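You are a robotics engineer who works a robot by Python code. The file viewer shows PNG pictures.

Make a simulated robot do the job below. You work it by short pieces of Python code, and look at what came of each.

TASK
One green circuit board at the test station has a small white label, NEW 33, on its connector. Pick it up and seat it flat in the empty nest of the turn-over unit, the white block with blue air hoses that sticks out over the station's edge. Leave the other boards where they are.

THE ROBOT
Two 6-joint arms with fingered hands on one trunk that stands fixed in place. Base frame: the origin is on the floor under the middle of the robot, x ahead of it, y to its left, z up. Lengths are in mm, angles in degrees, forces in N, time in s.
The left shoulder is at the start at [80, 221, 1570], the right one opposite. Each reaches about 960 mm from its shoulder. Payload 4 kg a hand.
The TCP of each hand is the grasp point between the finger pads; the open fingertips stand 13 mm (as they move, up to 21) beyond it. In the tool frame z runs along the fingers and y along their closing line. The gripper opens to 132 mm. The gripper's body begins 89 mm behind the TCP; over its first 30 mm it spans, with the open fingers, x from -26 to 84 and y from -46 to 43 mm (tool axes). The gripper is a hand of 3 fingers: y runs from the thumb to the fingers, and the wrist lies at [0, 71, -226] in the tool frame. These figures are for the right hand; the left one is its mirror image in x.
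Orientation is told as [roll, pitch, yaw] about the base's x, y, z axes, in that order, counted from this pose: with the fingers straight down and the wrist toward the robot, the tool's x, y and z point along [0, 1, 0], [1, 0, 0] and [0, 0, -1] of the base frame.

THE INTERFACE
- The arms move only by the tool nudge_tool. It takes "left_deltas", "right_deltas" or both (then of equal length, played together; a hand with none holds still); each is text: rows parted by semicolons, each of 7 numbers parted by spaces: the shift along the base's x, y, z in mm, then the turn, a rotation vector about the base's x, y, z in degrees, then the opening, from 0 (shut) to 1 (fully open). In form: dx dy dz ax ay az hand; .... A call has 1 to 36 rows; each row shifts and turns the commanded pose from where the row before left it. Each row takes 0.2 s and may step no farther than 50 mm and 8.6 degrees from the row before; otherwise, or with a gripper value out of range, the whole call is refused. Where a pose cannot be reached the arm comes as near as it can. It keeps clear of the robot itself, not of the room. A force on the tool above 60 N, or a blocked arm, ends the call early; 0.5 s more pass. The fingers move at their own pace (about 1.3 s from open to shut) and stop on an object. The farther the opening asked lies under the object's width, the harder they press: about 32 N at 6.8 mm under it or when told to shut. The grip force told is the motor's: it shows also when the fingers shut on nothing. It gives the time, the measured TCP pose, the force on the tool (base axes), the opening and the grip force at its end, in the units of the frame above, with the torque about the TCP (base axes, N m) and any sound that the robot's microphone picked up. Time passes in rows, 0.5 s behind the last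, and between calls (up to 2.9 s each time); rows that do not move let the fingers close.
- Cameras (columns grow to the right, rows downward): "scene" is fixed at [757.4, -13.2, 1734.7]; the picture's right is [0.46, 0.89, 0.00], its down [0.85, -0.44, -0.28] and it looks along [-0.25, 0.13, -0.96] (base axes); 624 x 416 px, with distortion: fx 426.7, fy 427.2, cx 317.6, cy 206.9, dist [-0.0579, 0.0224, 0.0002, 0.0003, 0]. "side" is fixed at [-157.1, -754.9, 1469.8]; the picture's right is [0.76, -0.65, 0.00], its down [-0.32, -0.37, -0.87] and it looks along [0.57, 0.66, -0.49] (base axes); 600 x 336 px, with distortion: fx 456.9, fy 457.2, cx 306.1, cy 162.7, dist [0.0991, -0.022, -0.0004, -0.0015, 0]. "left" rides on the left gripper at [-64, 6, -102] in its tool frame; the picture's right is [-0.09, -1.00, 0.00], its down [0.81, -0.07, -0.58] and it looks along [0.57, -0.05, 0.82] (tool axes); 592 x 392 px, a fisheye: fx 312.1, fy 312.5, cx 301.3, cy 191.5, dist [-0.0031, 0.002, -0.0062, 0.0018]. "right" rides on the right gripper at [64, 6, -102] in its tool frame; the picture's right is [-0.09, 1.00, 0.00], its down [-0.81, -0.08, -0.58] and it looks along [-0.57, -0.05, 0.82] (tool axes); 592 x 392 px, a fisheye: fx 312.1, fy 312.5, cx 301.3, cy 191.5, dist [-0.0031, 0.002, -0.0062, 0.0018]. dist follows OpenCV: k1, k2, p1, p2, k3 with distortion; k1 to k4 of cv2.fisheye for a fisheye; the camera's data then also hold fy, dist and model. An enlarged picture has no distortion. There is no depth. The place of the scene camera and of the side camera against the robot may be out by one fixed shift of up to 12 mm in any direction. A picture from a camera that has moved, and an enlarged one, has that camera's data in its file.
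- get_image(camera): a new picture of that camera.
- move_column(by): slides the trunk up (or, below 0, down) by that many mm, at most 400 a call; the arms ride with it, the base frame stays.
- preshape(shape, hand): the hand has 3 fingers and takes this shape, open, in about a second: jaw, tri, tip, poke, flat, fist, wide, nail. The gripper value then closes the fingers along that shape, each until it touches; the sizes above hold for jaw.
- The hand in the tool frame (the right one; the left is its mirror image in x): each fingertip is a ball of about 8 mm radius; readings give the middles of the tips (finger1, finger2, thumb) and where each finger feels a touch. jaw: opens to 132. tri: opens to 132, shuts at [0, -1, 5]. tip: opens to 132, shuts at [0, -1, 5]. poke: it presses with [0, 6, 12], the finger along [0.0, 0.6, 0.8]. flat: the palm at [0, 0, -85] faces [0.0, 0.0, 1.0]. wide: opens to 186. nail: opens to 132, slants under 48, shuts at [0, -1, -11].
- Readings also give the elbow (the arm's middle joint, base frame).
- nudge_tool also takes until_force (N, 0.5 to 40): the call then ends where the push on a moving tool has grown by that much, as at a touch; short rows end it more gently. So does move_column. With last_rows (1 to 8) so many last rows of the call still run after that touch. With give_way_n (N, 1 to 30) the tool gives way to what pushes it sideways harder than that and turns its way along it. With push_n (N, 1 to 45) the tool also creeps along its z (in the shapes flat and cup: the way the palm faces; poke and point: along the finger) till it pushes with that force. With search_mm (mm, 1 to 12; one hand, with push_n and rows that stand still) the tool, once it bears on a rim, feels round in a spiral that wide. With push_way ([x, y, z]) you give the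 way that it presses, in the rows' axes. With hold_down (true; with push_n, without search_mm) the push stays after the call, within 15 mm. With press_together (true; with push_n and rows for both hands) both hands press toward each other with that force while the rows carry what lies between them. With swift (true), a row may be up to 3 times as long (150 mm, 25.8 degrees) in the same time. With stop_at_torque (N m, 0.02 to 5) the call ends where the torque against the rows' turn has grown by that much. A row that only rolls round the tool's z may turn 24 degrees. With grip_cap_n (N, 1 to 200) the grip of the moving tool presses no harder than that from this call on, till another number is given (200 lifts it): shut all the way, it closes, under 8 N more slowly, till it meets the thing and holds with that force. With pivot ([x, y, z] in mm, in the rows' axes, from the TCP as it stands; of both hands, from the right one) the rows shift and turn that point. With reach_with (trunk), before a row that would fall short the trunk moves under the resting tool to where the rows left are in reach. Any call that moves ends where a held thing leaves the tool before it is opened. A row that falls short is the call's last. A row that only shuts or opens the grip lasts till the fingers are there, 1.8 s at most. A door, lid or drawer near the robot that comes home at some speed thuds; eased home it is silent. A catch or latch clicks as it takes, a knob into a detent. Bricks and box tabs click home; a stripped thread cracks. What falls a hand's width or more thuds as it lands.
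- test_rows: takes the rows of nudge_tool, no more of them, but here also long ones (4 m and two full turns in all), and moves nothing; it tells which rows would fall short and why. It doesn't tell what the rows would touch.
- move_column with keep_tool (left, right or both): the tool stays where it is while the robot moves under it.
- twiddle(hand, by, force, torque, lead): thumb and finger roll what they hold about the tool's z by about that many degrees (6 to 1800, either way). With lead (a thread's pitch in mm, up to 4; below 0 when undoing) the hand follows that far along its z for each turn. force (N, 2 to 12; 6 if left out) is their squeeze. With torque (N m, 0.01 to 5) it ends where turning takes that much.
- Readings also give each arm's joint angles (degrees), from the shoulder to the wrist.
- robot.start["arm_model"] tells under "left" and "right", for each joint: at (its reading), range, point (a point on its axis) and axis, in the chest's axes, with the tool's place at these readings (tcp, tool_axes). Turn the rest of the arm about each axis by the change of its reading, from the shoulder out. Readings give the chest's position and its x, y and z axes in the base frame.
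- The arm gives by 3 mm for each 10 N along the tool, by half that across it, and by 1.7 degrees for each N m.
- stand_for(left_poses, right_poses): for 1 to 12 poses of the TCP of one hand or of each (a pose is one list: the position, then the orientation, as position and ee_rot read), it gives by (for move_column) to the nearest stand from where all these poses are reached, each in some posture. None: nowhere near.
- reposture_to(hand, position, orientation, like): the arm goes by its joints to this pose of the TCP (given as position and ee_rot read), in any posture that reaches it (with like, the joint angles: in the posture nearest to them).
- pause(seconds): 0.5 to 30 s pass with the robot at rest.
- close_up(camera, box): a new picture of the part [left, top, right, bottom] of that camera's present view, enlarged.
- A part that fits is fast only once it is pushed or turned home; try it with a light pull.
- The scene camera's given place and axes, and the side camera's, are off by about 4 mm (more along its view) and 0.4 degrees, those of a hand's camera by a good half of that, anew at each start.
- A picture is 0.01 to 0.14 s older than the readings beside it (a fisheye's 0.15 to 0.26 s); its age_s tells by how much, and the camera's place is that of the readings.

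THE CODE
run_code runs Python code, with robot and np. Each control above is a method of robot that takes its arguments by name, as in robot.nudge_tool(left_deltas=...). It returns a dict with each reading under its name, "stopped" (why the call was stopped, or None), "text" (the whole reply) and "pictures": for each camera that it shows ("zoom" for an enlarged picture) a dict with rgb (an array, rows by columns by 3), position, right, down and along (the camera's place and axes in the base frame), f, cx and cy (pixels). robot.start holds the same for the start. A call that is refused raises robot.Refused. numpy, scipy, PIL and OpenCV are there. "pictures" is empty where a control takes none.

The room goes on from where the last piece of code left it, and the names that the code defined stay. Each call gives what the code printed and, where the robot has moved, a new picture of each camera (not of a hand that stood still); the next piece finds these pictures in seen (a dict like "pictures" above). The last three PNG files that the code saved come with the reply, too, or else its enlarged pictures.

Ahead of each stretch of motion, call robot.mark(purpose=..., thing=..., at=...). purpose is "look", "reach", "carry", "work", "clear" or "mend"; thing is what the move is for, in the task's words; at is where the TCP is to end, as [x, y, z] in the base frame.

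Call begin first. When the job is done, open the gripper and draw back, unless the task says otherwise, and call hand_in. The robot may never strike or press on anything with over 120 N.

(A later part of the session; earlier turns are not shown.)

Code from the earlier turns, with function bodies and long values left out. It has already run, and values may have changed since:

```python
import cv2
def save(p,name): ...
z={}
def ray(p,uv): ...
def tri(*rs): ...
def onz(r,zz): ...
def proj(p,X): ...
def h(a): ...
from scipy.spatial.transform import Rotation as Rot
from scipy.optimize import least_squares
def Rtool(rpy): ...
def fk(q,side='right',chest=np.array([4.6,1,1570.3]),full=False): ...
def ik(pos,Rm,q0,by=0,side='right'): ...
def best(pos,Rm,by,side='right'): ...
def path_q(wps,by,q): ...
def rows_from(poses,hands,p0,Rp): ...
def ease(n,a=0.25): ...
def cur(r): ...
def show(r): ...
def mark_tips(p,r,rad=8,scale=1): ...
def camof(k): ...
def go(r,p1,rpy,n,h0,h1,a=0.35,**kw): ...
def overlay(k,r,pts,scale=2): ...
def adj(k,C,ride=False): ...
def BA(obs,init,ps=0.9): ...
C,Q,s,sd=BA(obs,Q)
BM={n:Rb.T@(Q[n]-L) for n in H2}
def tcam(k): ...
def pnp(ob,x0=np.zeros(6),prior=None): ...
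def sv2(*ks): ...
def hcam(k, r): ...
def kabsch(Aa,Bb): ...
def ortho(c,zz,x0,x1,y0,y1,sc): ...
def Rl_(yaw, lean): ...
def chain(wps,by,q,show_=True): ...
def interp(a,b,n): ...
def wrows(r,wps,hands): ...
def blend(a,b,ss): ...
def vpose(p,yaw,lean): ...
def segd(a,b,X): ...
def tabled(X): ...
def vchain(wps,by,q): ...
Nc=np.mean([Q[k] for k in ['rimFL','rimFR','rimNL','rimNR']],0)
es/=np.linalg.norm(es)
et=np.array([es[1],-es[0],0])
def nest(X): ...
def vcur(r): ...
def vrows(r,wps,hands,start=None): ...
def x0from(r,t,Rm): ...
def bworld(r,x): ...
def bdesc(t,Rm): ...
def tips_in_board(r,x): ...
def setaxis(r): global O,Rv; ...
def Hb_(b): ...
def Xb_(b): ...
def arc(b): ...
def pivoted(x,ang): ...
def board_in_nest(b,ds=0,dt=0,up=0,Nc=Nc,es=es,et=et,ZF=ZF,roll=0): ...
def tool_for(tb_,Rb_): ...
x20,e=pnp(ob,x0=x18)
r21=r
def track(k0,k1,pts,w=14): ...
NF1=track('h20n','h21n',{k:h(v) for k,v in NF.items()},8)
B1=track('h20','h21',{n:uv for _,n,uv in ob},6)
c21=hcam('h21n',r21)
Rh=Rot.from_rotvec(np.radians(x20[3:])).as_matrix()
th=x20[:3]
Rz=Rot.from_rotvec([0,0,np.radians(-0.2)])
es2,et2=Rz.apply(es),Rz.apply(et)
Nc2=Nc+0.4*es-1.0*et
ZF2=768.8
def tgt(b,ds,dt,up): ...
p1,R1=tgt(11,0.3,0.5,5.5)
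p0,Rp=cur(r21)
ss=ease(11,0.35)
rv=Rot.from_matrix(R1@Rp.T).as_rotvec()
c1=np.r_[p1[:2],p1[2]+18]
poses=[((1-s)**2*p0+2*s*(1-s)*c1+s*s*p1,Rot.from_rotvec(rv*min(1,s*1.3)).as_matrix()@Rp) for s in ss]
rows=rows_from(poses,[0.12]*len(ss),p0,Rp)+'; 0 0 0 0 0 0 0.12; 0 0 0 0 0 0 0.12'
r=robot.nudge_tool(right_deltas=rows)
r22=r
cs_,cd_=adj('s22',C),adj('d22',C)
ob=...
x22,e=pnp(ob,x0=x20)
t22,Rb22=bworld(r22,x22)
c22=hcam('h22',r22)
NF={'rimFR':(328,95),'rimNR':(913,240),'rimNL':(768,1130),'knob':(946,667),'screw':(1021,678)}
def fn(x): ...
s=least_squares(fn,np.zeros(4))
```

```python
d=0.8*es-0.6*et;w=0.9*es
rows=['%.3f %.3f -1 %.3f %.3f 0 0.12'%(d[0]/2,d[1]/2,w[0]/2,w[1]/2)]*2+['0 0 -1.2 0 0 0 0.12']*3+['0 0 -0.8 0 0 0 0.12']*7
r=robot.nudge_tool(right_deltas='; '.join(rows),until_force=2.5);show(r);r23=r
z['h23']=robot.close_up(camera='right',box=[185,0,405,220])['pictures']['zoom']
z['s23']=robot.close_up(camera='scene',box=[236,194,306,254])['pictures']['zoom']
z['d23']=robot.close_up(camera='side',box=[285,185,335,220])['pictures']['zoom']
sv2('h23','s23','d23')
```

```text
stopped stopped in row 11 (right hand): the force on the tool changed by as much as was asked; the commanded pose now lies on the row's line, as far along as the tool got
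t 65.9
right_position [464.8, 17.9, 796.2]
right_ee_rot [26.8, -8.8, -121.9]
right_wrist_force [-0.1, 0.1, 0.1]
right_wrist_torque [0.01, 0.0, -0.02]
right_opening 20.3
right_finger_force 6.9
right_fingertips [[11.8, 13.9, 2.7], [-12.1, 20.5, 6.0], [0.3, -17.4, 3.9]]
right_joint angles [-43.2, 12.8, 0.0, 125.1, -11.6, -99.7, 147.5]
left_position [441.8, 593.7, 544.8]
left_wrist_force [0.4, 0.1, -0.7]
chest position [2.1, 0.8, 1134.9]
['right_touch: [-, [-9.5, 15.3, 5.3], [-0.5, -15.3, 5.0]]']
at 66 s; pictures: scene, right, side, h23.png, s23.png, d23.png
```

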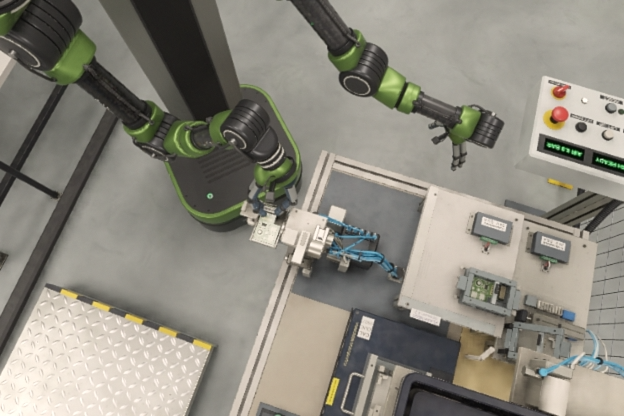

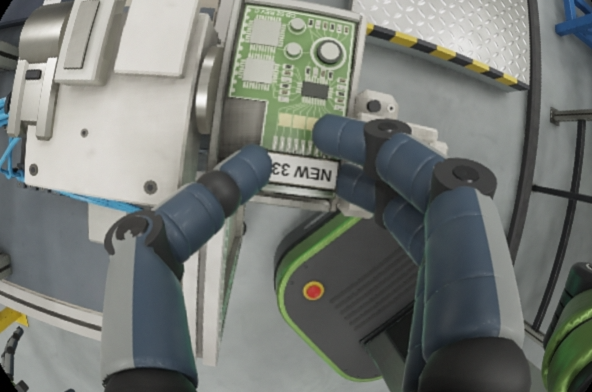

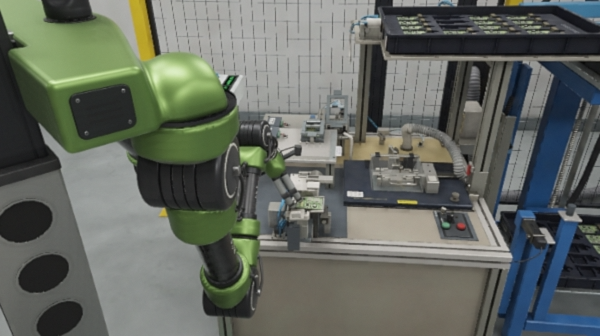

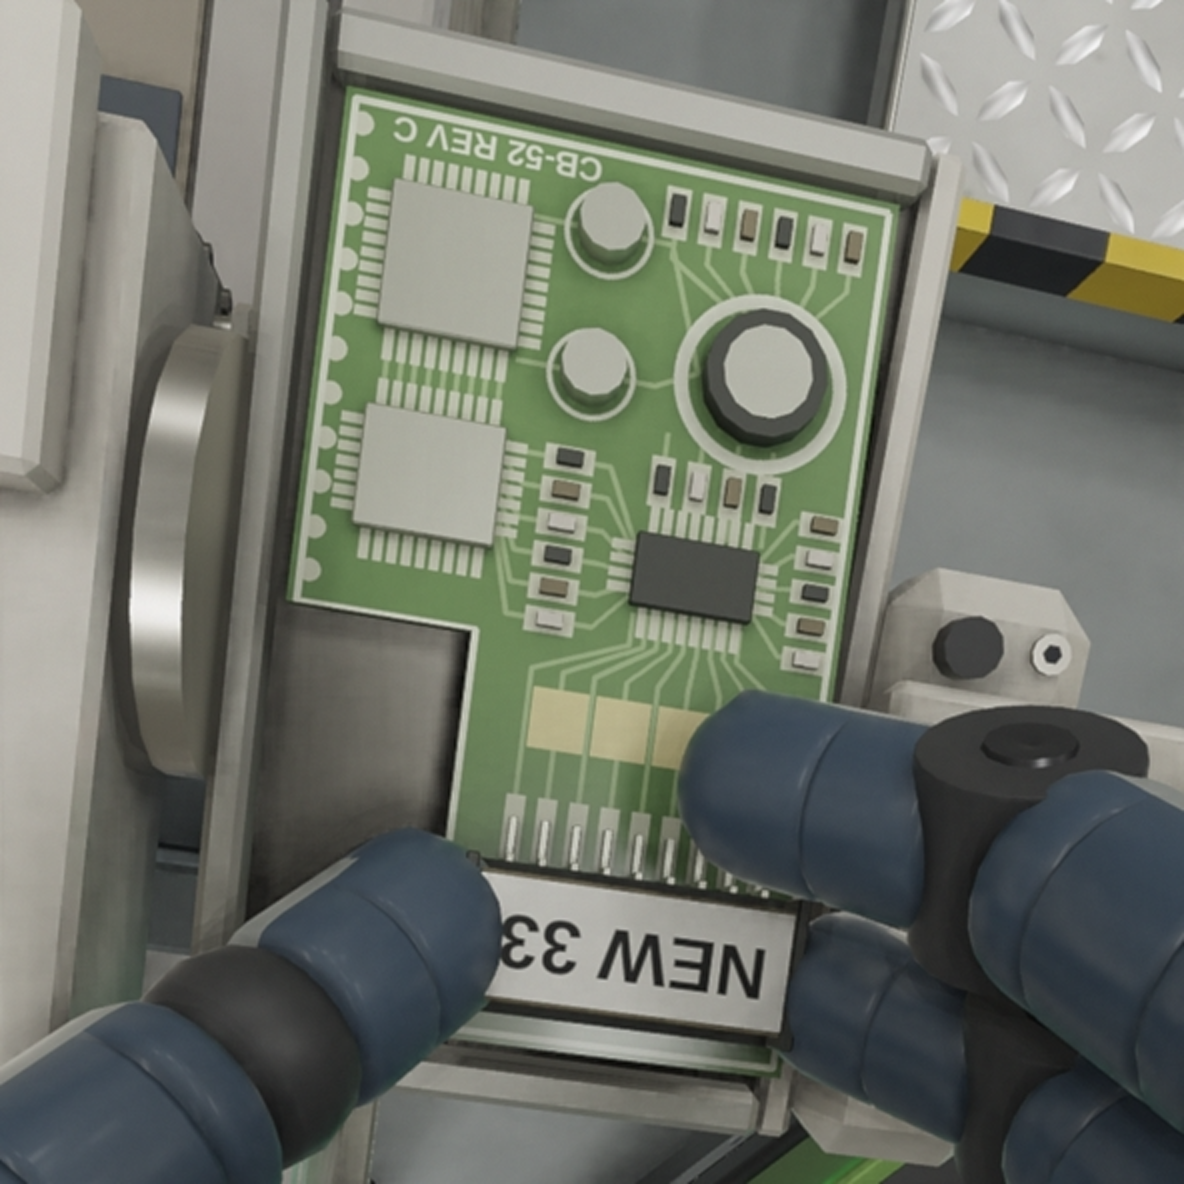

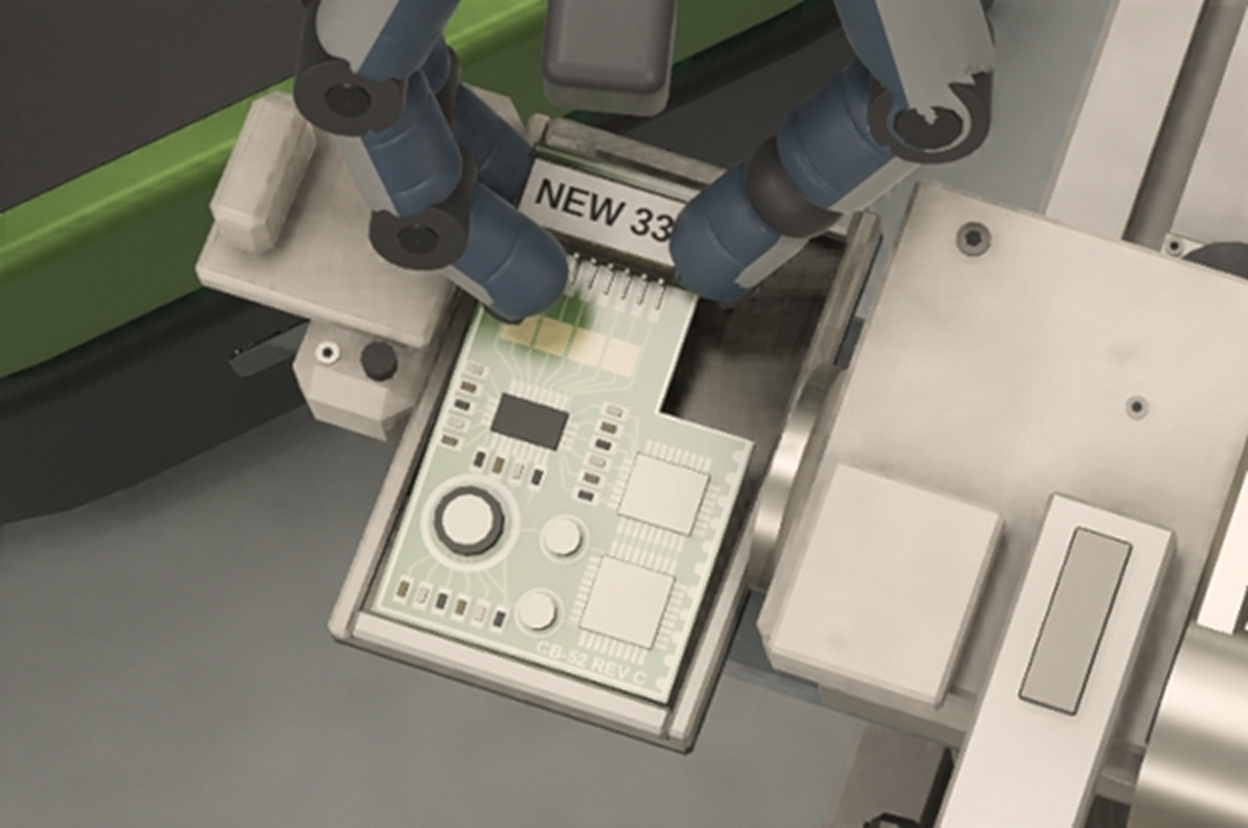

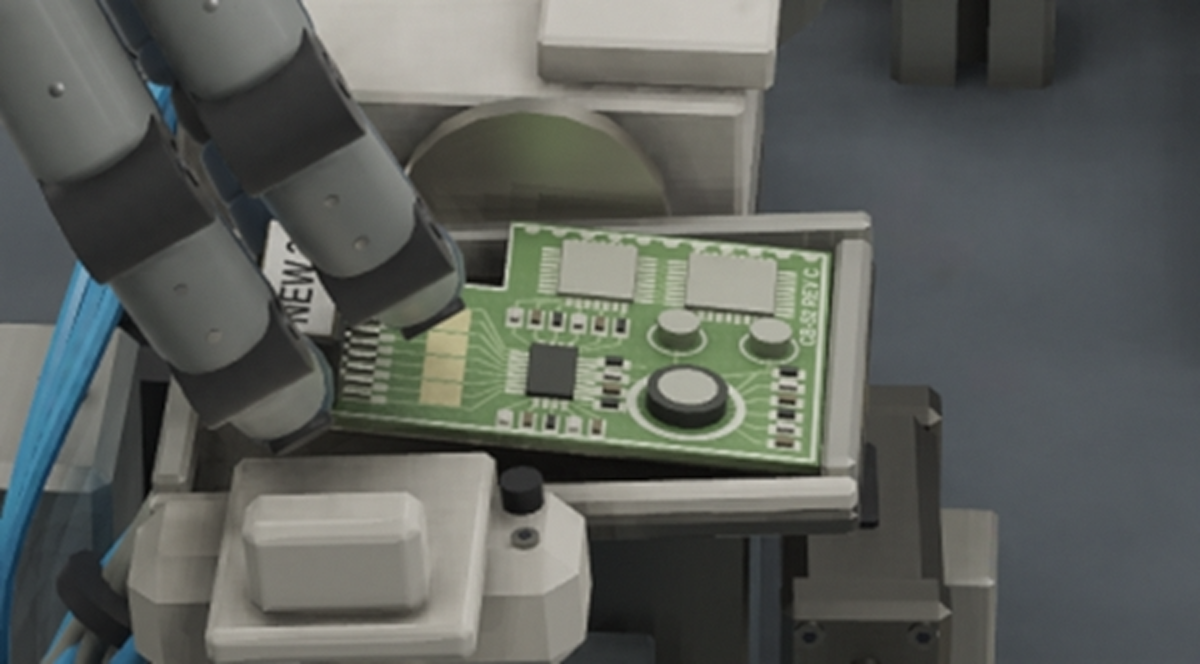

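```python
robot.mark(purpose='clear',thing='green circuit board NEW 33',at=list(r23['right_position']))
r=robot.nudge_tool(right_deltas='0 0 0 0 0 0 0.19; 0 0 0 0 0 0 0.25; 0 0 0 0 0 0 0.25');show(r);r24=r
z['h24']=robot.close_up(camera='right',box=[185,0,405,220])['pictures']['zoom']
z['s24']=robot.close_up(camera='scene',box=[236,194,306,254])['pictures']['zoom']
z['d24']=robot.close_up(camera='side',box=[285,185,335,220])['pictures']['zoom']
sv2('h24','s24','d24')
```

```text
stopped None
t 67.3
right_position [465.0, 18.0, 796.5]
right_ee_rot [26.8, -8.7, -121.8]
right_wrist_force [-0.4, -0.4, 0.2]
right_wrist_torque [0.0, 0.01, -0.02]
right_opening 32.8
right_finger_force 0.2
right_fingertips [[12.4, 23.7, 5.1], [-11.8, 24.7, 4.7], [0.0, -25.5, 4.5]]
right_joint angles [-43.2, 12.8, 0.0, 125.1, -11.5, -99.7, 147.5]
left_position [441.8, 593.8, 544.7]
left_wrist_force [-0.5, 0.5, 0.6]
chest position [2.1, 0.8, 1135.0]
[]
at 67 s; pictures: scene, right, side, h24.png, s24.png, d24.png
```

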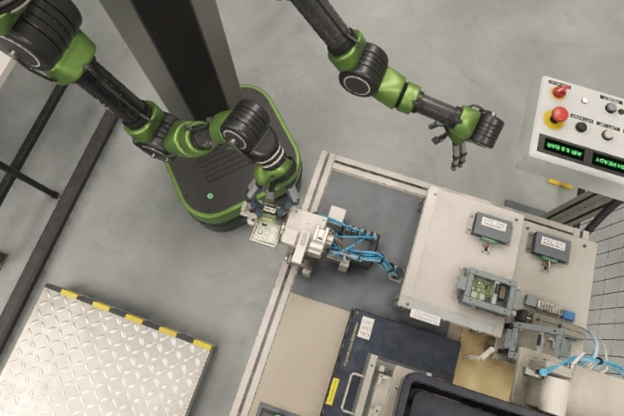

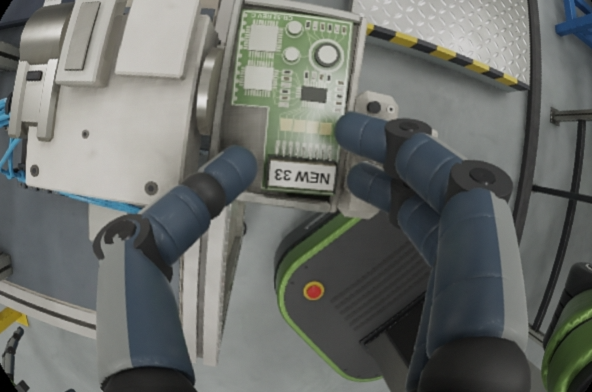

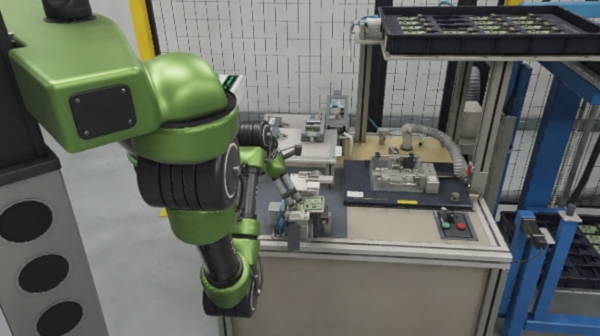

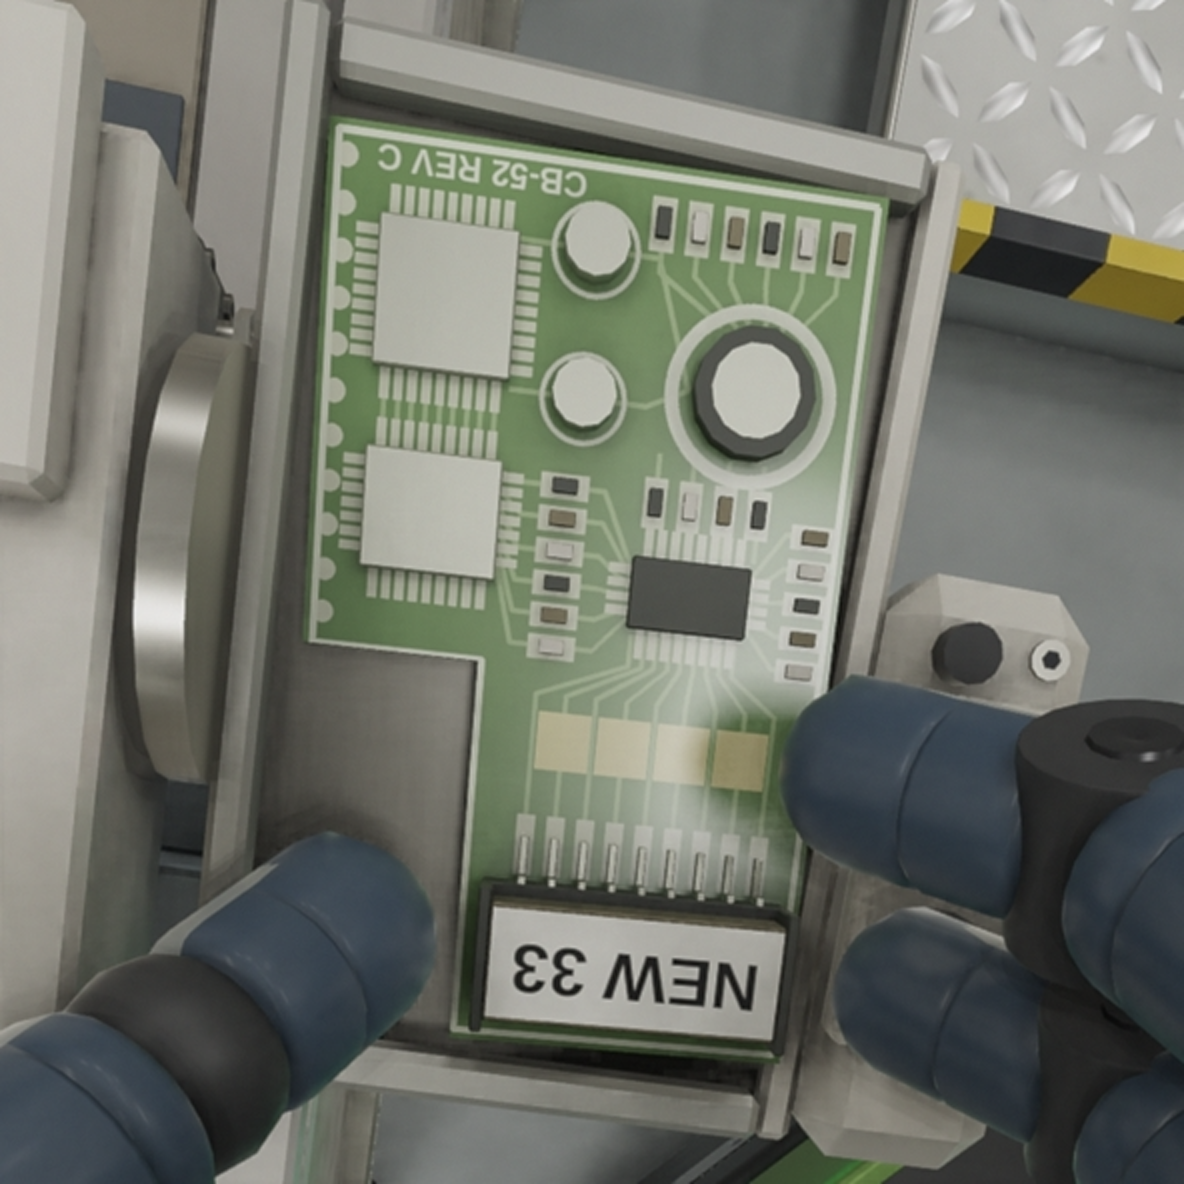

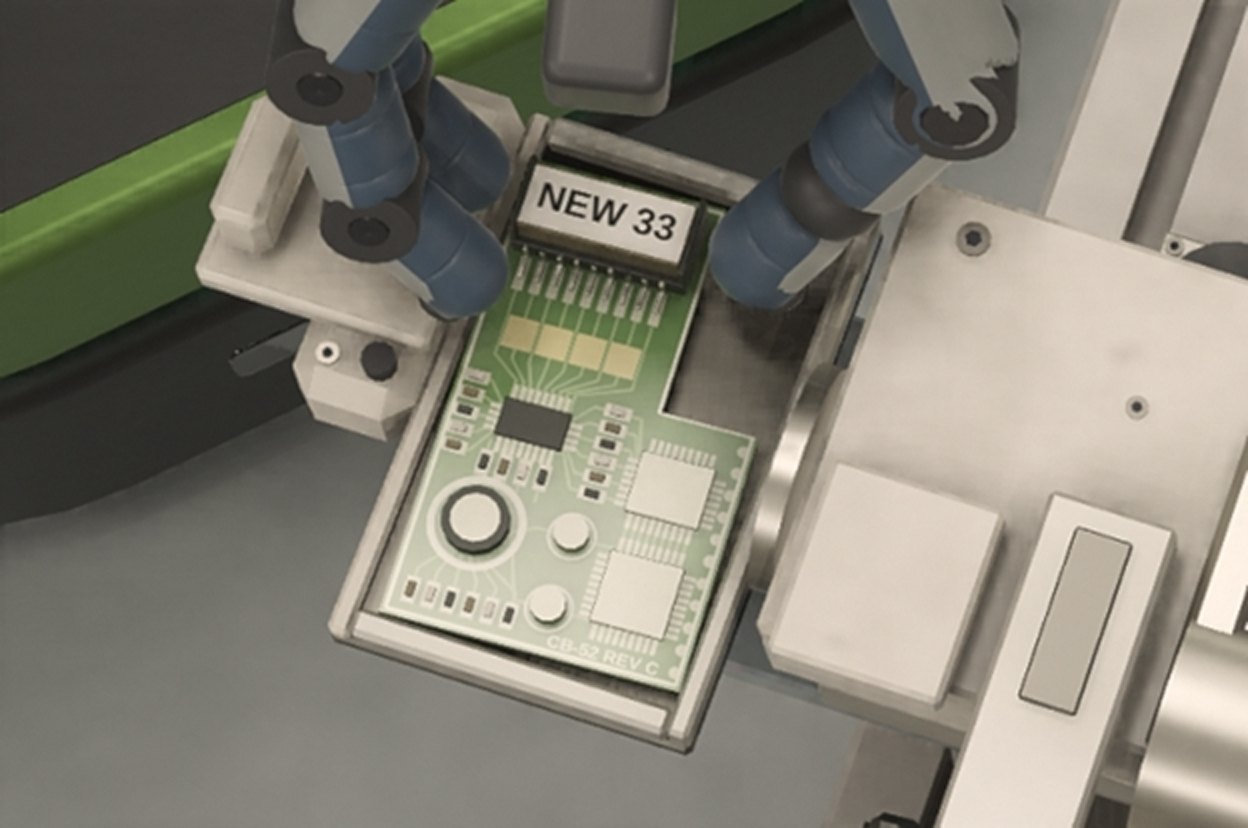

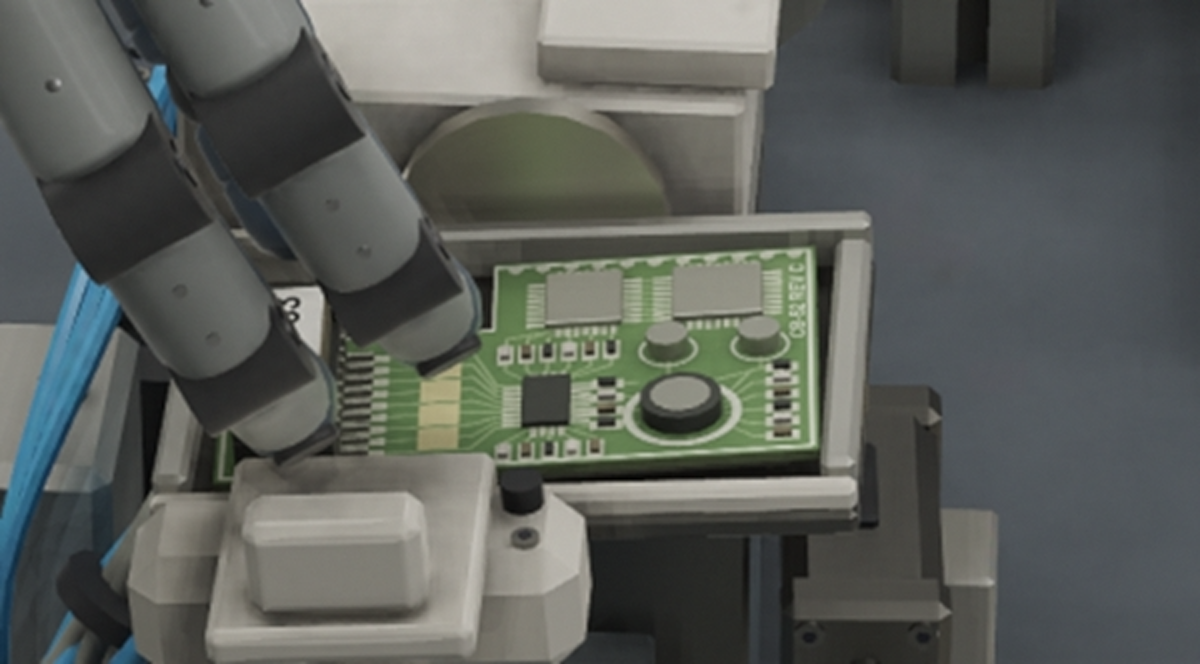

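```python
cs_,cd_=adj('s24',C),adj('d24',C)
pts={'C':((377,611),(818,449)),'D':((682,694),(813,247)),'E':((757,435),(494,266)),'rimFR':((681,738),(864,217)),'rimNR':((339,630),(848,487)),'rimNL':((539,120),(160,500)),'knob':((378,361),(521,477))}
for n,(a,b) in pts.items():
    X,e=tri(ray(cs_,h(a)),ray(cd_,h(b)));print(n,nest(X),np.array(e), nest(Q[n]) if n.startswith(('rim','kn')) else '')
ob=[('h24',n,h(uv)) for n,uv in {'A':(449,1034),'B':(782,1062),'C':(889,199),'D':(333,116),'E':(305,645),'F':(475,663),'l1':(485,1017),'l2':(773,1039),'l3':(783,929),'l4':(493,904)}.items()]
x24,e=pnp(ob,x0=x22);print(e)
t24,Rb24=bworld(r24,x24);bdesc(t24,Rb24)
c24=hcam('h24',r24)
NF={'rimNR':(945,172),'rimNL':(773,1130),'knob':(969,651),'screw':(1051,660),'endR_far':(350,52),'endR_near':(920,170)}
def nestfit(cam,NF):
    def T(x,X): return Nc+x[:3]+Rot.from_rotvec(et*np.radians(x[4])+[0,0,np.radians(x[3])]).apply(X-Nc)
    s=least_squares(lambda x:np.concatenate([proj(cam,T(x,Q[k]))-h(uv) for k,uv in NF.items()]),np.zeros(5));return s.x,s.fun
print(nestfit(c24,NF))
for n in 'ABCDE': print(n,nest(t24+Rb24@BM[n]))
pp,R=cur(r24)
for t in r24['right_fingertips']: print('tip',nest(pp+R@t))
```

```text
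C [-43.26 -24.83 778.18] [0.2 0.2] 
D [-40.61  27.7  776.21] [0.19 0.19] 
E [  5.21  24.48 773.18] [0.24 0.24] 
rimFR [-47.96  30.54 779.72] [0.44 0.44] [-47.96  30.25 775.6 ]
rimNR [-47.72 -30.19 775.8 ] [0.32 0.32] [-47.8  -30.25 772.71]
rimNL [ 47.4  -30.1  769.15] [0.07 0.07] [ 48.25 -30.09 772.79]
knob [ -3.45 -38.82 781.47] [0.33 0.33] [ -3.82 -38.74 781.4 ]
2.6331400059621046
board [460.03  18.16 784.78] yaw 137.95 pitch -4.27 roll 1.56
(array([-0.88, -1.34,  0.56, -0.43, -4.5 ]), array([ 2.31, -1.76, -0.39, -0.67,  1.16, -1.08, -0.32, -0.5 , -1.75,
       -0.42, -0.93,  4.31]))
A [ 41.51   4.61 772.38]
B [ 39.96 -29.9  773.3 ]
C [-42.96 -26.04 779.54]
D [-40.47  25.29 778.23]
E [  4.94  23.13 774.8 ]
tip [ 10.04 -28.35 801.11]
tip [ 30.69 -35.73 790.83]
tip [ 31.78  15.78 788.67]
at 67 s; pictures: none, as the robot has not moved
```

```python
robot.mark(purpose='mend',thing='green circuit board NEW 33',at=list(np.array(r24['right_position'])+4.5*et+[0,0,1]))
def row(d,hh,w=(0,0,0)): return ' '.join('%.3f'%v for v in list(d)+list(w)+[hh])
rows=[row(1.5*et+[0,0,1],0.17)]+[row(0.75*et,0.17)]*4+[row((0,0,0),0.17)]*2
r=robot.nudge_tool(right_deltas='; '.join(rows),until_force=2.5);show(r);r25=r
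def shots(i):
    z['h%d'%i]=robot.close_up(camera='right',box=[185,0,405,220])['pictures']['zoom']
    z['s%d'%i]=robot.close_up(camera='scene',box=[236,194,306,254])['pictures']['zoom']
    z['d%d'%i]=robot.close_up(camera='side',box=[285,185,335,220])['pictures']['zoom']
    sv2('h%d'%i,'s%d'%i,'d%d'%i)
shots(25)
```

```text
stopped None
t 68.9
right_position [467.1, 21.2, 796.8]
right_ee_rot [26.8, -8.8, -121.8]
right_wrist_force [-0.2, -0.6, 0.0]
right_wrist_torque [-0.05, -0.02, 0.0]
right_opening 21.5
right_finger_force 0.1
right_fingertips [[12.0, 18.6, 5.1], [-12.4, 18.8, 5.4], [0.0, -19.4, 3.2]]
right_joint angles [-43.3, 13.5, 0.0, 124.5, -11.6, -99.7, 147.5]
left_position [441.8, 593.8, 544.8]
left_wrist_force [0.3, 0.0, 0.2]
chest position [2.1, 0.8, 1135.0]
[]
at 69 s; pictures: scene, right, side, h25.png, s25.png, d25.png
```

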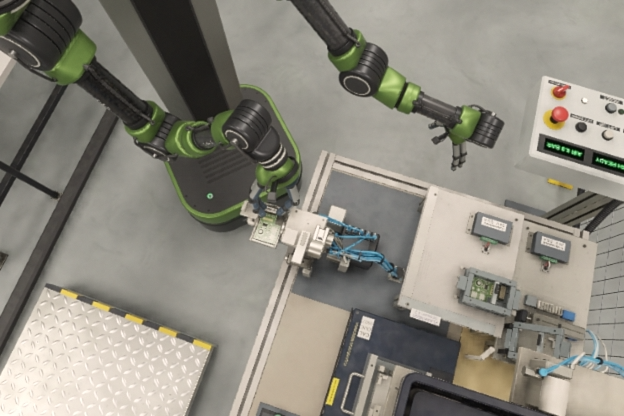

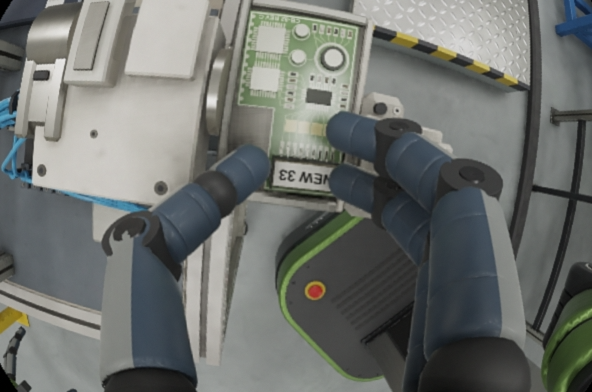

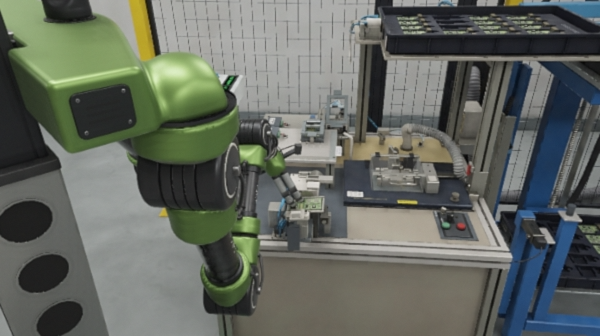

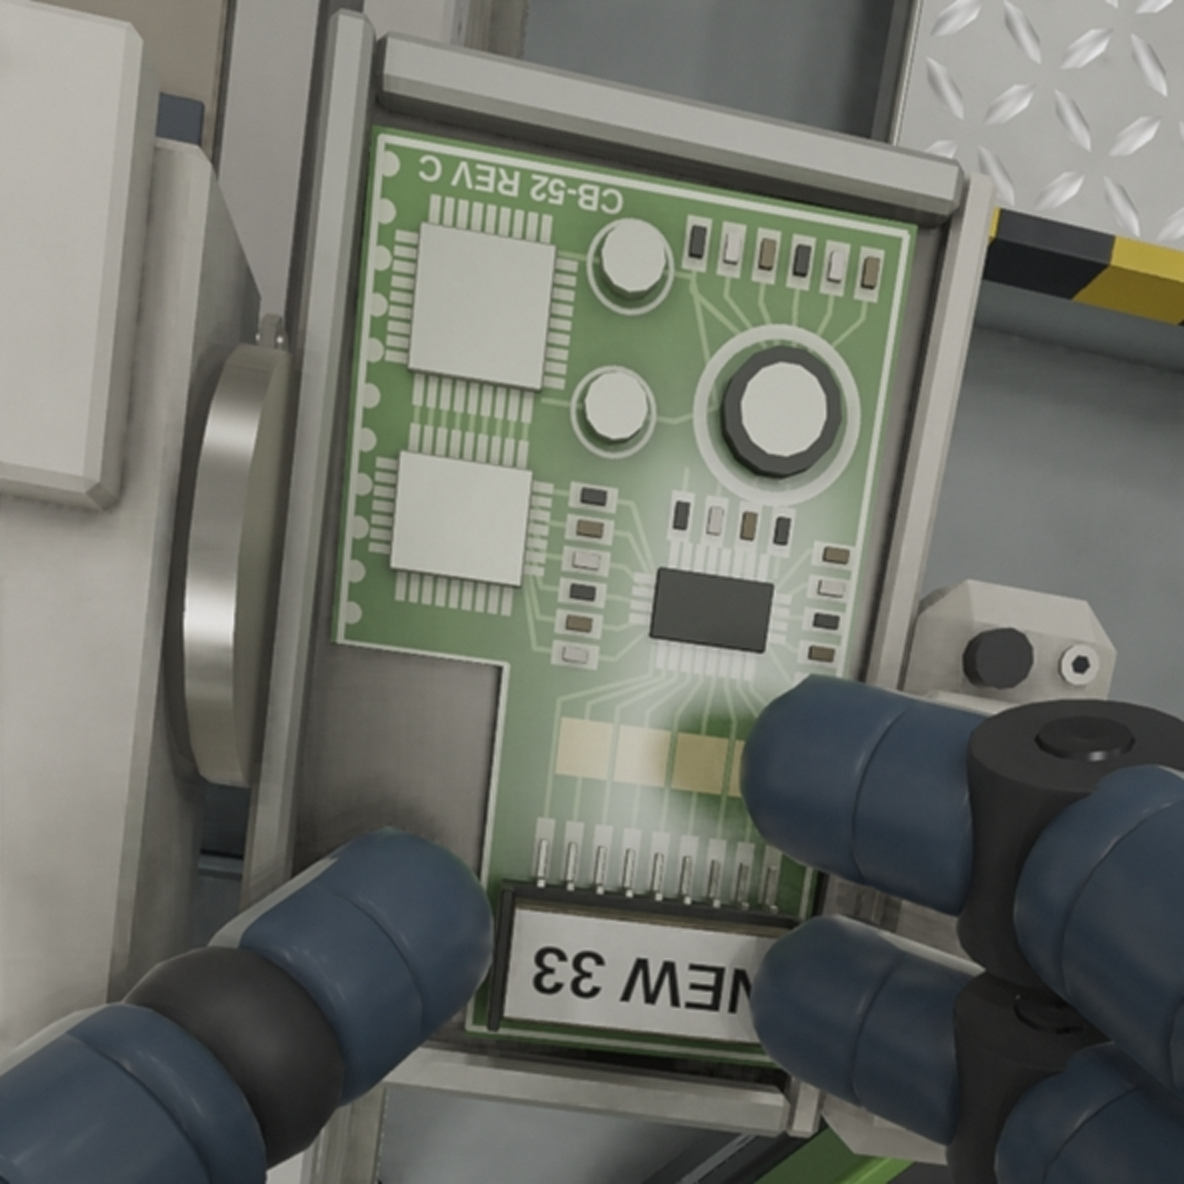

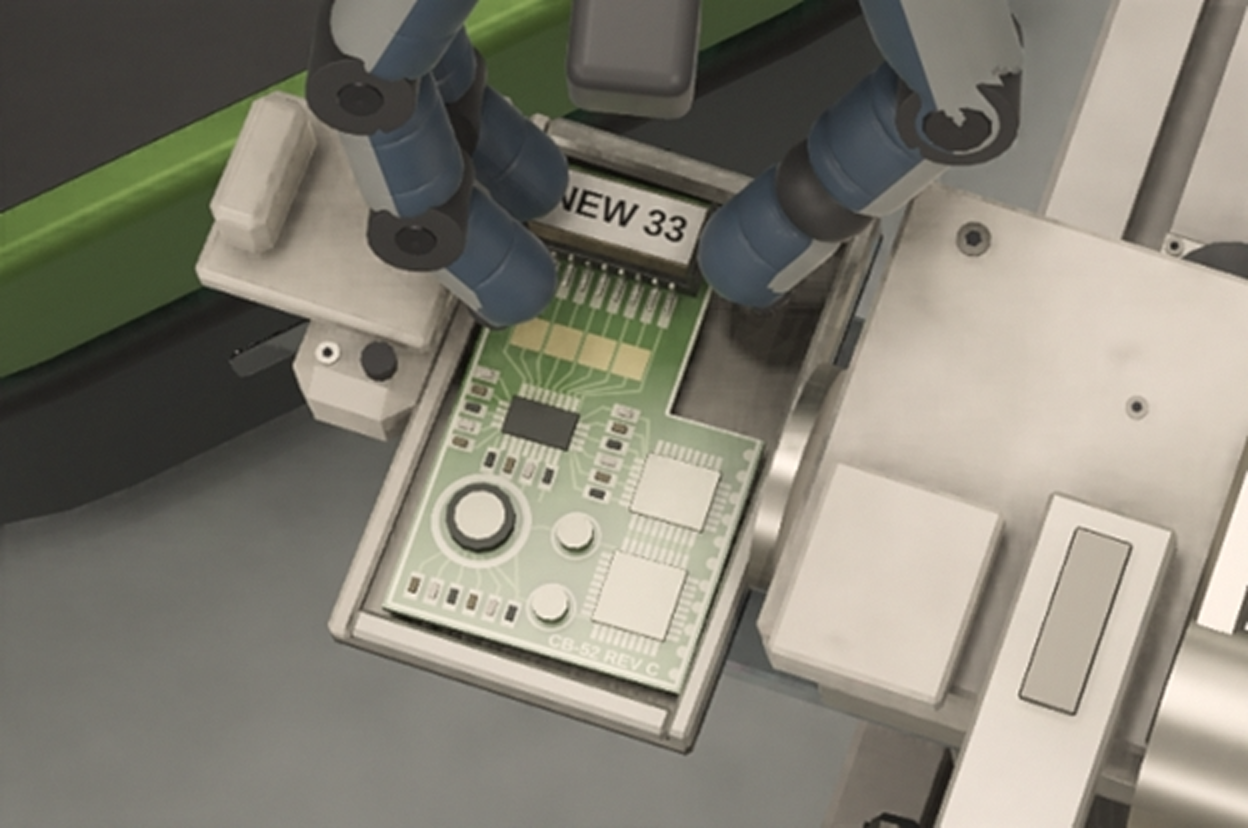

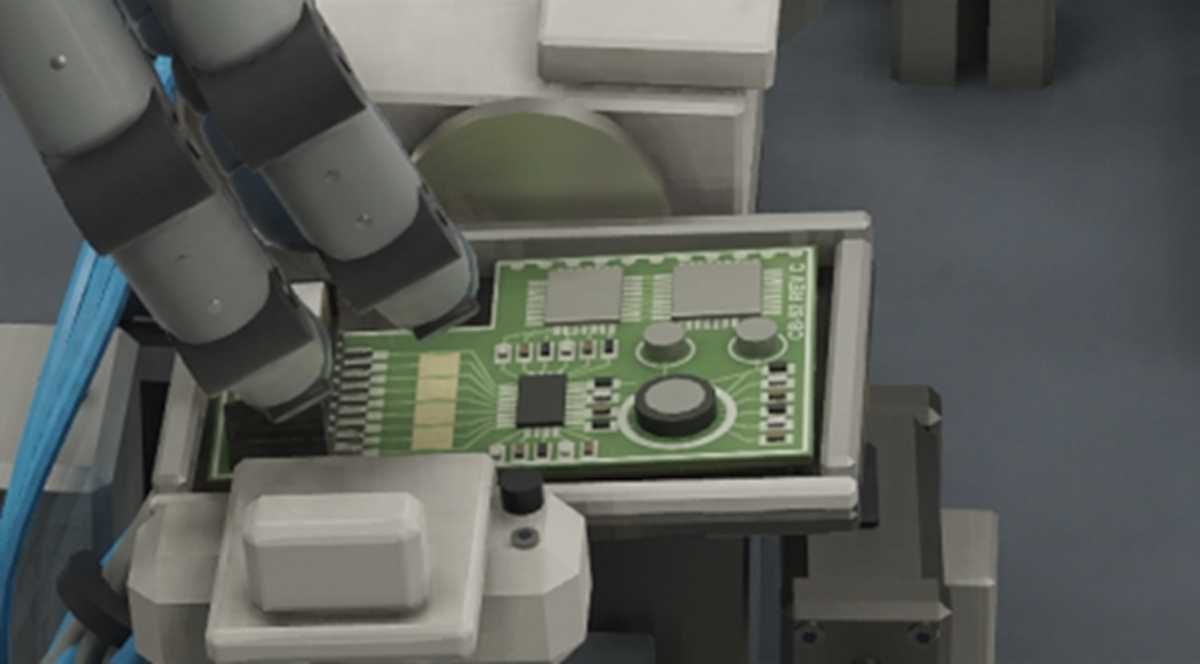

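```python
cs_,cd_=adj('s25',C),adj('d25',C)
pts={'C':((383,610),(814,456)),'D':((682,694),(815,245)),'E':((765,440),(496,261))}
for n,(a,b) in pts.items():
    X,e=tri(ray(cs_,h(a)),ray(cd_,h(b)));print(n,nest(X),np.array(e))
ob=[('h25',n,h(uv)) for n,uv in {'A':(464,1032),'C':(917,226),'D':(374,126),'E':(332,644),'F':(500,668),'l1':(502,1016),'l4':(514,904)}.items()]
x25,e=pnp(ob,x0=x24);print(e)
t25,Rb25=bworld(r25,x25);bdesc(t25,Rb25)
c25=hcam('h25',r25)
xn,f=nestfit(c25,{'rimFR':(350,24),'rimNR':(978,185),'rimNL':(803,1128),'knob':(999,656),'screw':(1080,665)});print(xn,f)
for n in 'ABCDE': print(n,nest(t25+Rb25@BM[n]-xn[:3]))
pp,R=cur(r25)
tips=[pp+R@t for t in r25['right_fingertips']]
for t in tips: print('tip',nest(t),'nail low',nest(t+R@[-5.9,0,10.2]),'nail other',nest(t+R@[5.9,0,10.2]))
wall=Nc+xn[:3]+Rot.from_rotvec(et*np.radians(xn[4])).apply(-46.3*es+3*et+[0,0,774.2-Nc[2]]);print('wall',nest(wall))
```

```text
C [-42.62 -24.26 776.6 ] [0.11 0.11]
D [-40.78  27.74 776.56] [0.08 0.08]
E [  4.94  26.02 772.99] [0.15 0.15]
1.5500089274104312
board [460.5   20.21 782.63] yaw 136.4 pitch -4.58 roll 0.23
[-1.23 -0.94 -0.77 -0.47 -4.1 ] [-0.1   0.64  0.59 -0.41 -0.67  0.33  1.11 -0.58 -1.03  0.01]
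A [ 41.93   8.45 771.36]
B [ 41.24 -26.1  771.48]
C [-41.71 -24.48 778.17]
D [-40.52  26.91 778.06]
E [  4.91  25.98 774.38]
tip [ 12.26 -19.78 800.49] nail low [ 12.51 -21.69 788.87] nail other [  2.43 -18.54 794.13]
tip [ 32.93 -26.49 789.39] nail low [ 33.18 -28.4  777.76] nail other [ 23.1  -25.25 783.02]
tip [ 31.8   13.68 791.01] nail low [ 32.05  11.78 779.38] nail other [ 21.97  14.92 784.64]
wall [-45.99   1.47 776.73]
at 69 s; pictures: none, as the robot has not moved
```

```python
p0,Rp=cur(r25);nail=tips[2]+Rp@[-5.9,0,10.2]
goal=Nc-46.2*es+0*et;goal[2]=780.0
p1=p0+goal-nail
c1=p0+[0,0,26]-2*et;c2=p1+[0,0,22]
ss=ease(11,0.3)
poses=[((1-s)**3*p0+3*s*(1-s)**2*c1+3*s*s*(1-s)*c2+s**3*p1,Rp) for s in ss]
for p,_ in poses: print(nest(tips[1]+Rp@[-5.9,0,10.2]+p-p0),nest(nail+p-p0))
rows=rows_from(poses,[0.17]*len(ss),p0,Rp)
t=robot.test_rows(right_deltas=rows)['text'];print(t)
if 'every row' in t:
    robot.mark(purpose='mend',thing='nest of the turn-over unit',at=list(p1-[0,0,6.3]))
    r=robot.nudge_tool(right_deltas=rows);show(r)
    if not r['stopped']:
        dz=(cur(r)[0]+cur(r)[1]@(np.array(r['right_fingertips'][2])+[-5.9,0,10.2]))[2]-774.2;print(dz)
        dz=float(np.clip((dz+5.8)/2,4.5,6.5))
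        r=robot.nudge_tool(right_deltas='; '.join([row((0,0,-dz/8),0.17)]*8+[row((0,0,0),0.17)]*2),until_force=4);show(r)
    r26=r;shots(26)
```

```text
[ 33.09 -28.52 779.26] [ 31.96  11.65 780.88]
[ 31.81 -29.   783.34] [ 30.68  11.17 784.96]
[ 26.73 -30.08 788.84] [ 25.6   10.09 790.46]
[ 15.69 -31.91 793.68] [ 14.57   8.26 795.3 ]
[  1.61 -33.98 795.9 ] [  0.48   6.19 797.52]
[-13.5  -36.06 795.64] [-14.63   4.11 797.26]
[-27.59 -37.93 793.03] [-28.71   2.24 794.65]
[-38.62 -39.36 788.23] [-39.75   0.82 789.85]
[-43.7  -40.   783.21] [-44.83   0.17 784.83]
[-44.98 -40.16 779.65] [-46.11   0.01 781.27]
[-45.07 -40.17 778.38] [-46.2  -0.  780. ]
every row is in reach
right fingertips at the last pose, as now bent (base frame): [[517.0, -64.0, 801.0], [497.0, -55.0, 791.0], [527.0, -26.0, 791.0]]
stopped None
t 71.5
right_position [514.6, -41.0, 797.1]
right_ee_rot [26.8, -8.8, -121.7]
right_wrist_force [-0.7, -0.5, -0.1]
right_wrist_torque [-0.01, 0.0, -0.02]
right_opening 21.5
right_finger_force 0.0
right_fingertips [[12.0, 18.6, 5.1], [-12.4, 18.8, 5.4], [0.0, -19.4, 3.2]]
right_joint angles [-31.2, 13.7, 0.0, 124.6, -3.8, -99.0, 139.4]
left_position [441.8, 593.8, 544.7]
left_wrist_force [0.0, -1.0, -0.8]
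chest position [2.2, 0.7, 1135.0]
[]
5.483358122526965
stopped None
t 73.6
right_position [515.4, -40.8, 792.4]
right_ee_rot [26.8, -8.7, -121.7]
right_wrist_force [-0.1, -0.3, 2.5]
right_wrist_torque [0.03, -0.02, -0.04]
right_opening 22.6
right_finger_force 0.0
right_fingertips [[12.0, 18.6, 5.1], [-12.4, 18.8, 5.4], [0.0, -19.4, 3.2]]
right_joint angles [-31.4, 13.0, 0.0, 124.2, -3.9, -97.9, 139.6]
left_position [441.8, 593.8, 544.8]
left_wrist_force [-0.4, 0.8, 0.1]
chest position [2.1, 0.6, 1135.0]
['right_touch: [-, -, [-5.2, -20.9, 13.9]]']
at 74 s; pictures: scene, right, side, h26.png, s26.png, d26.png
```

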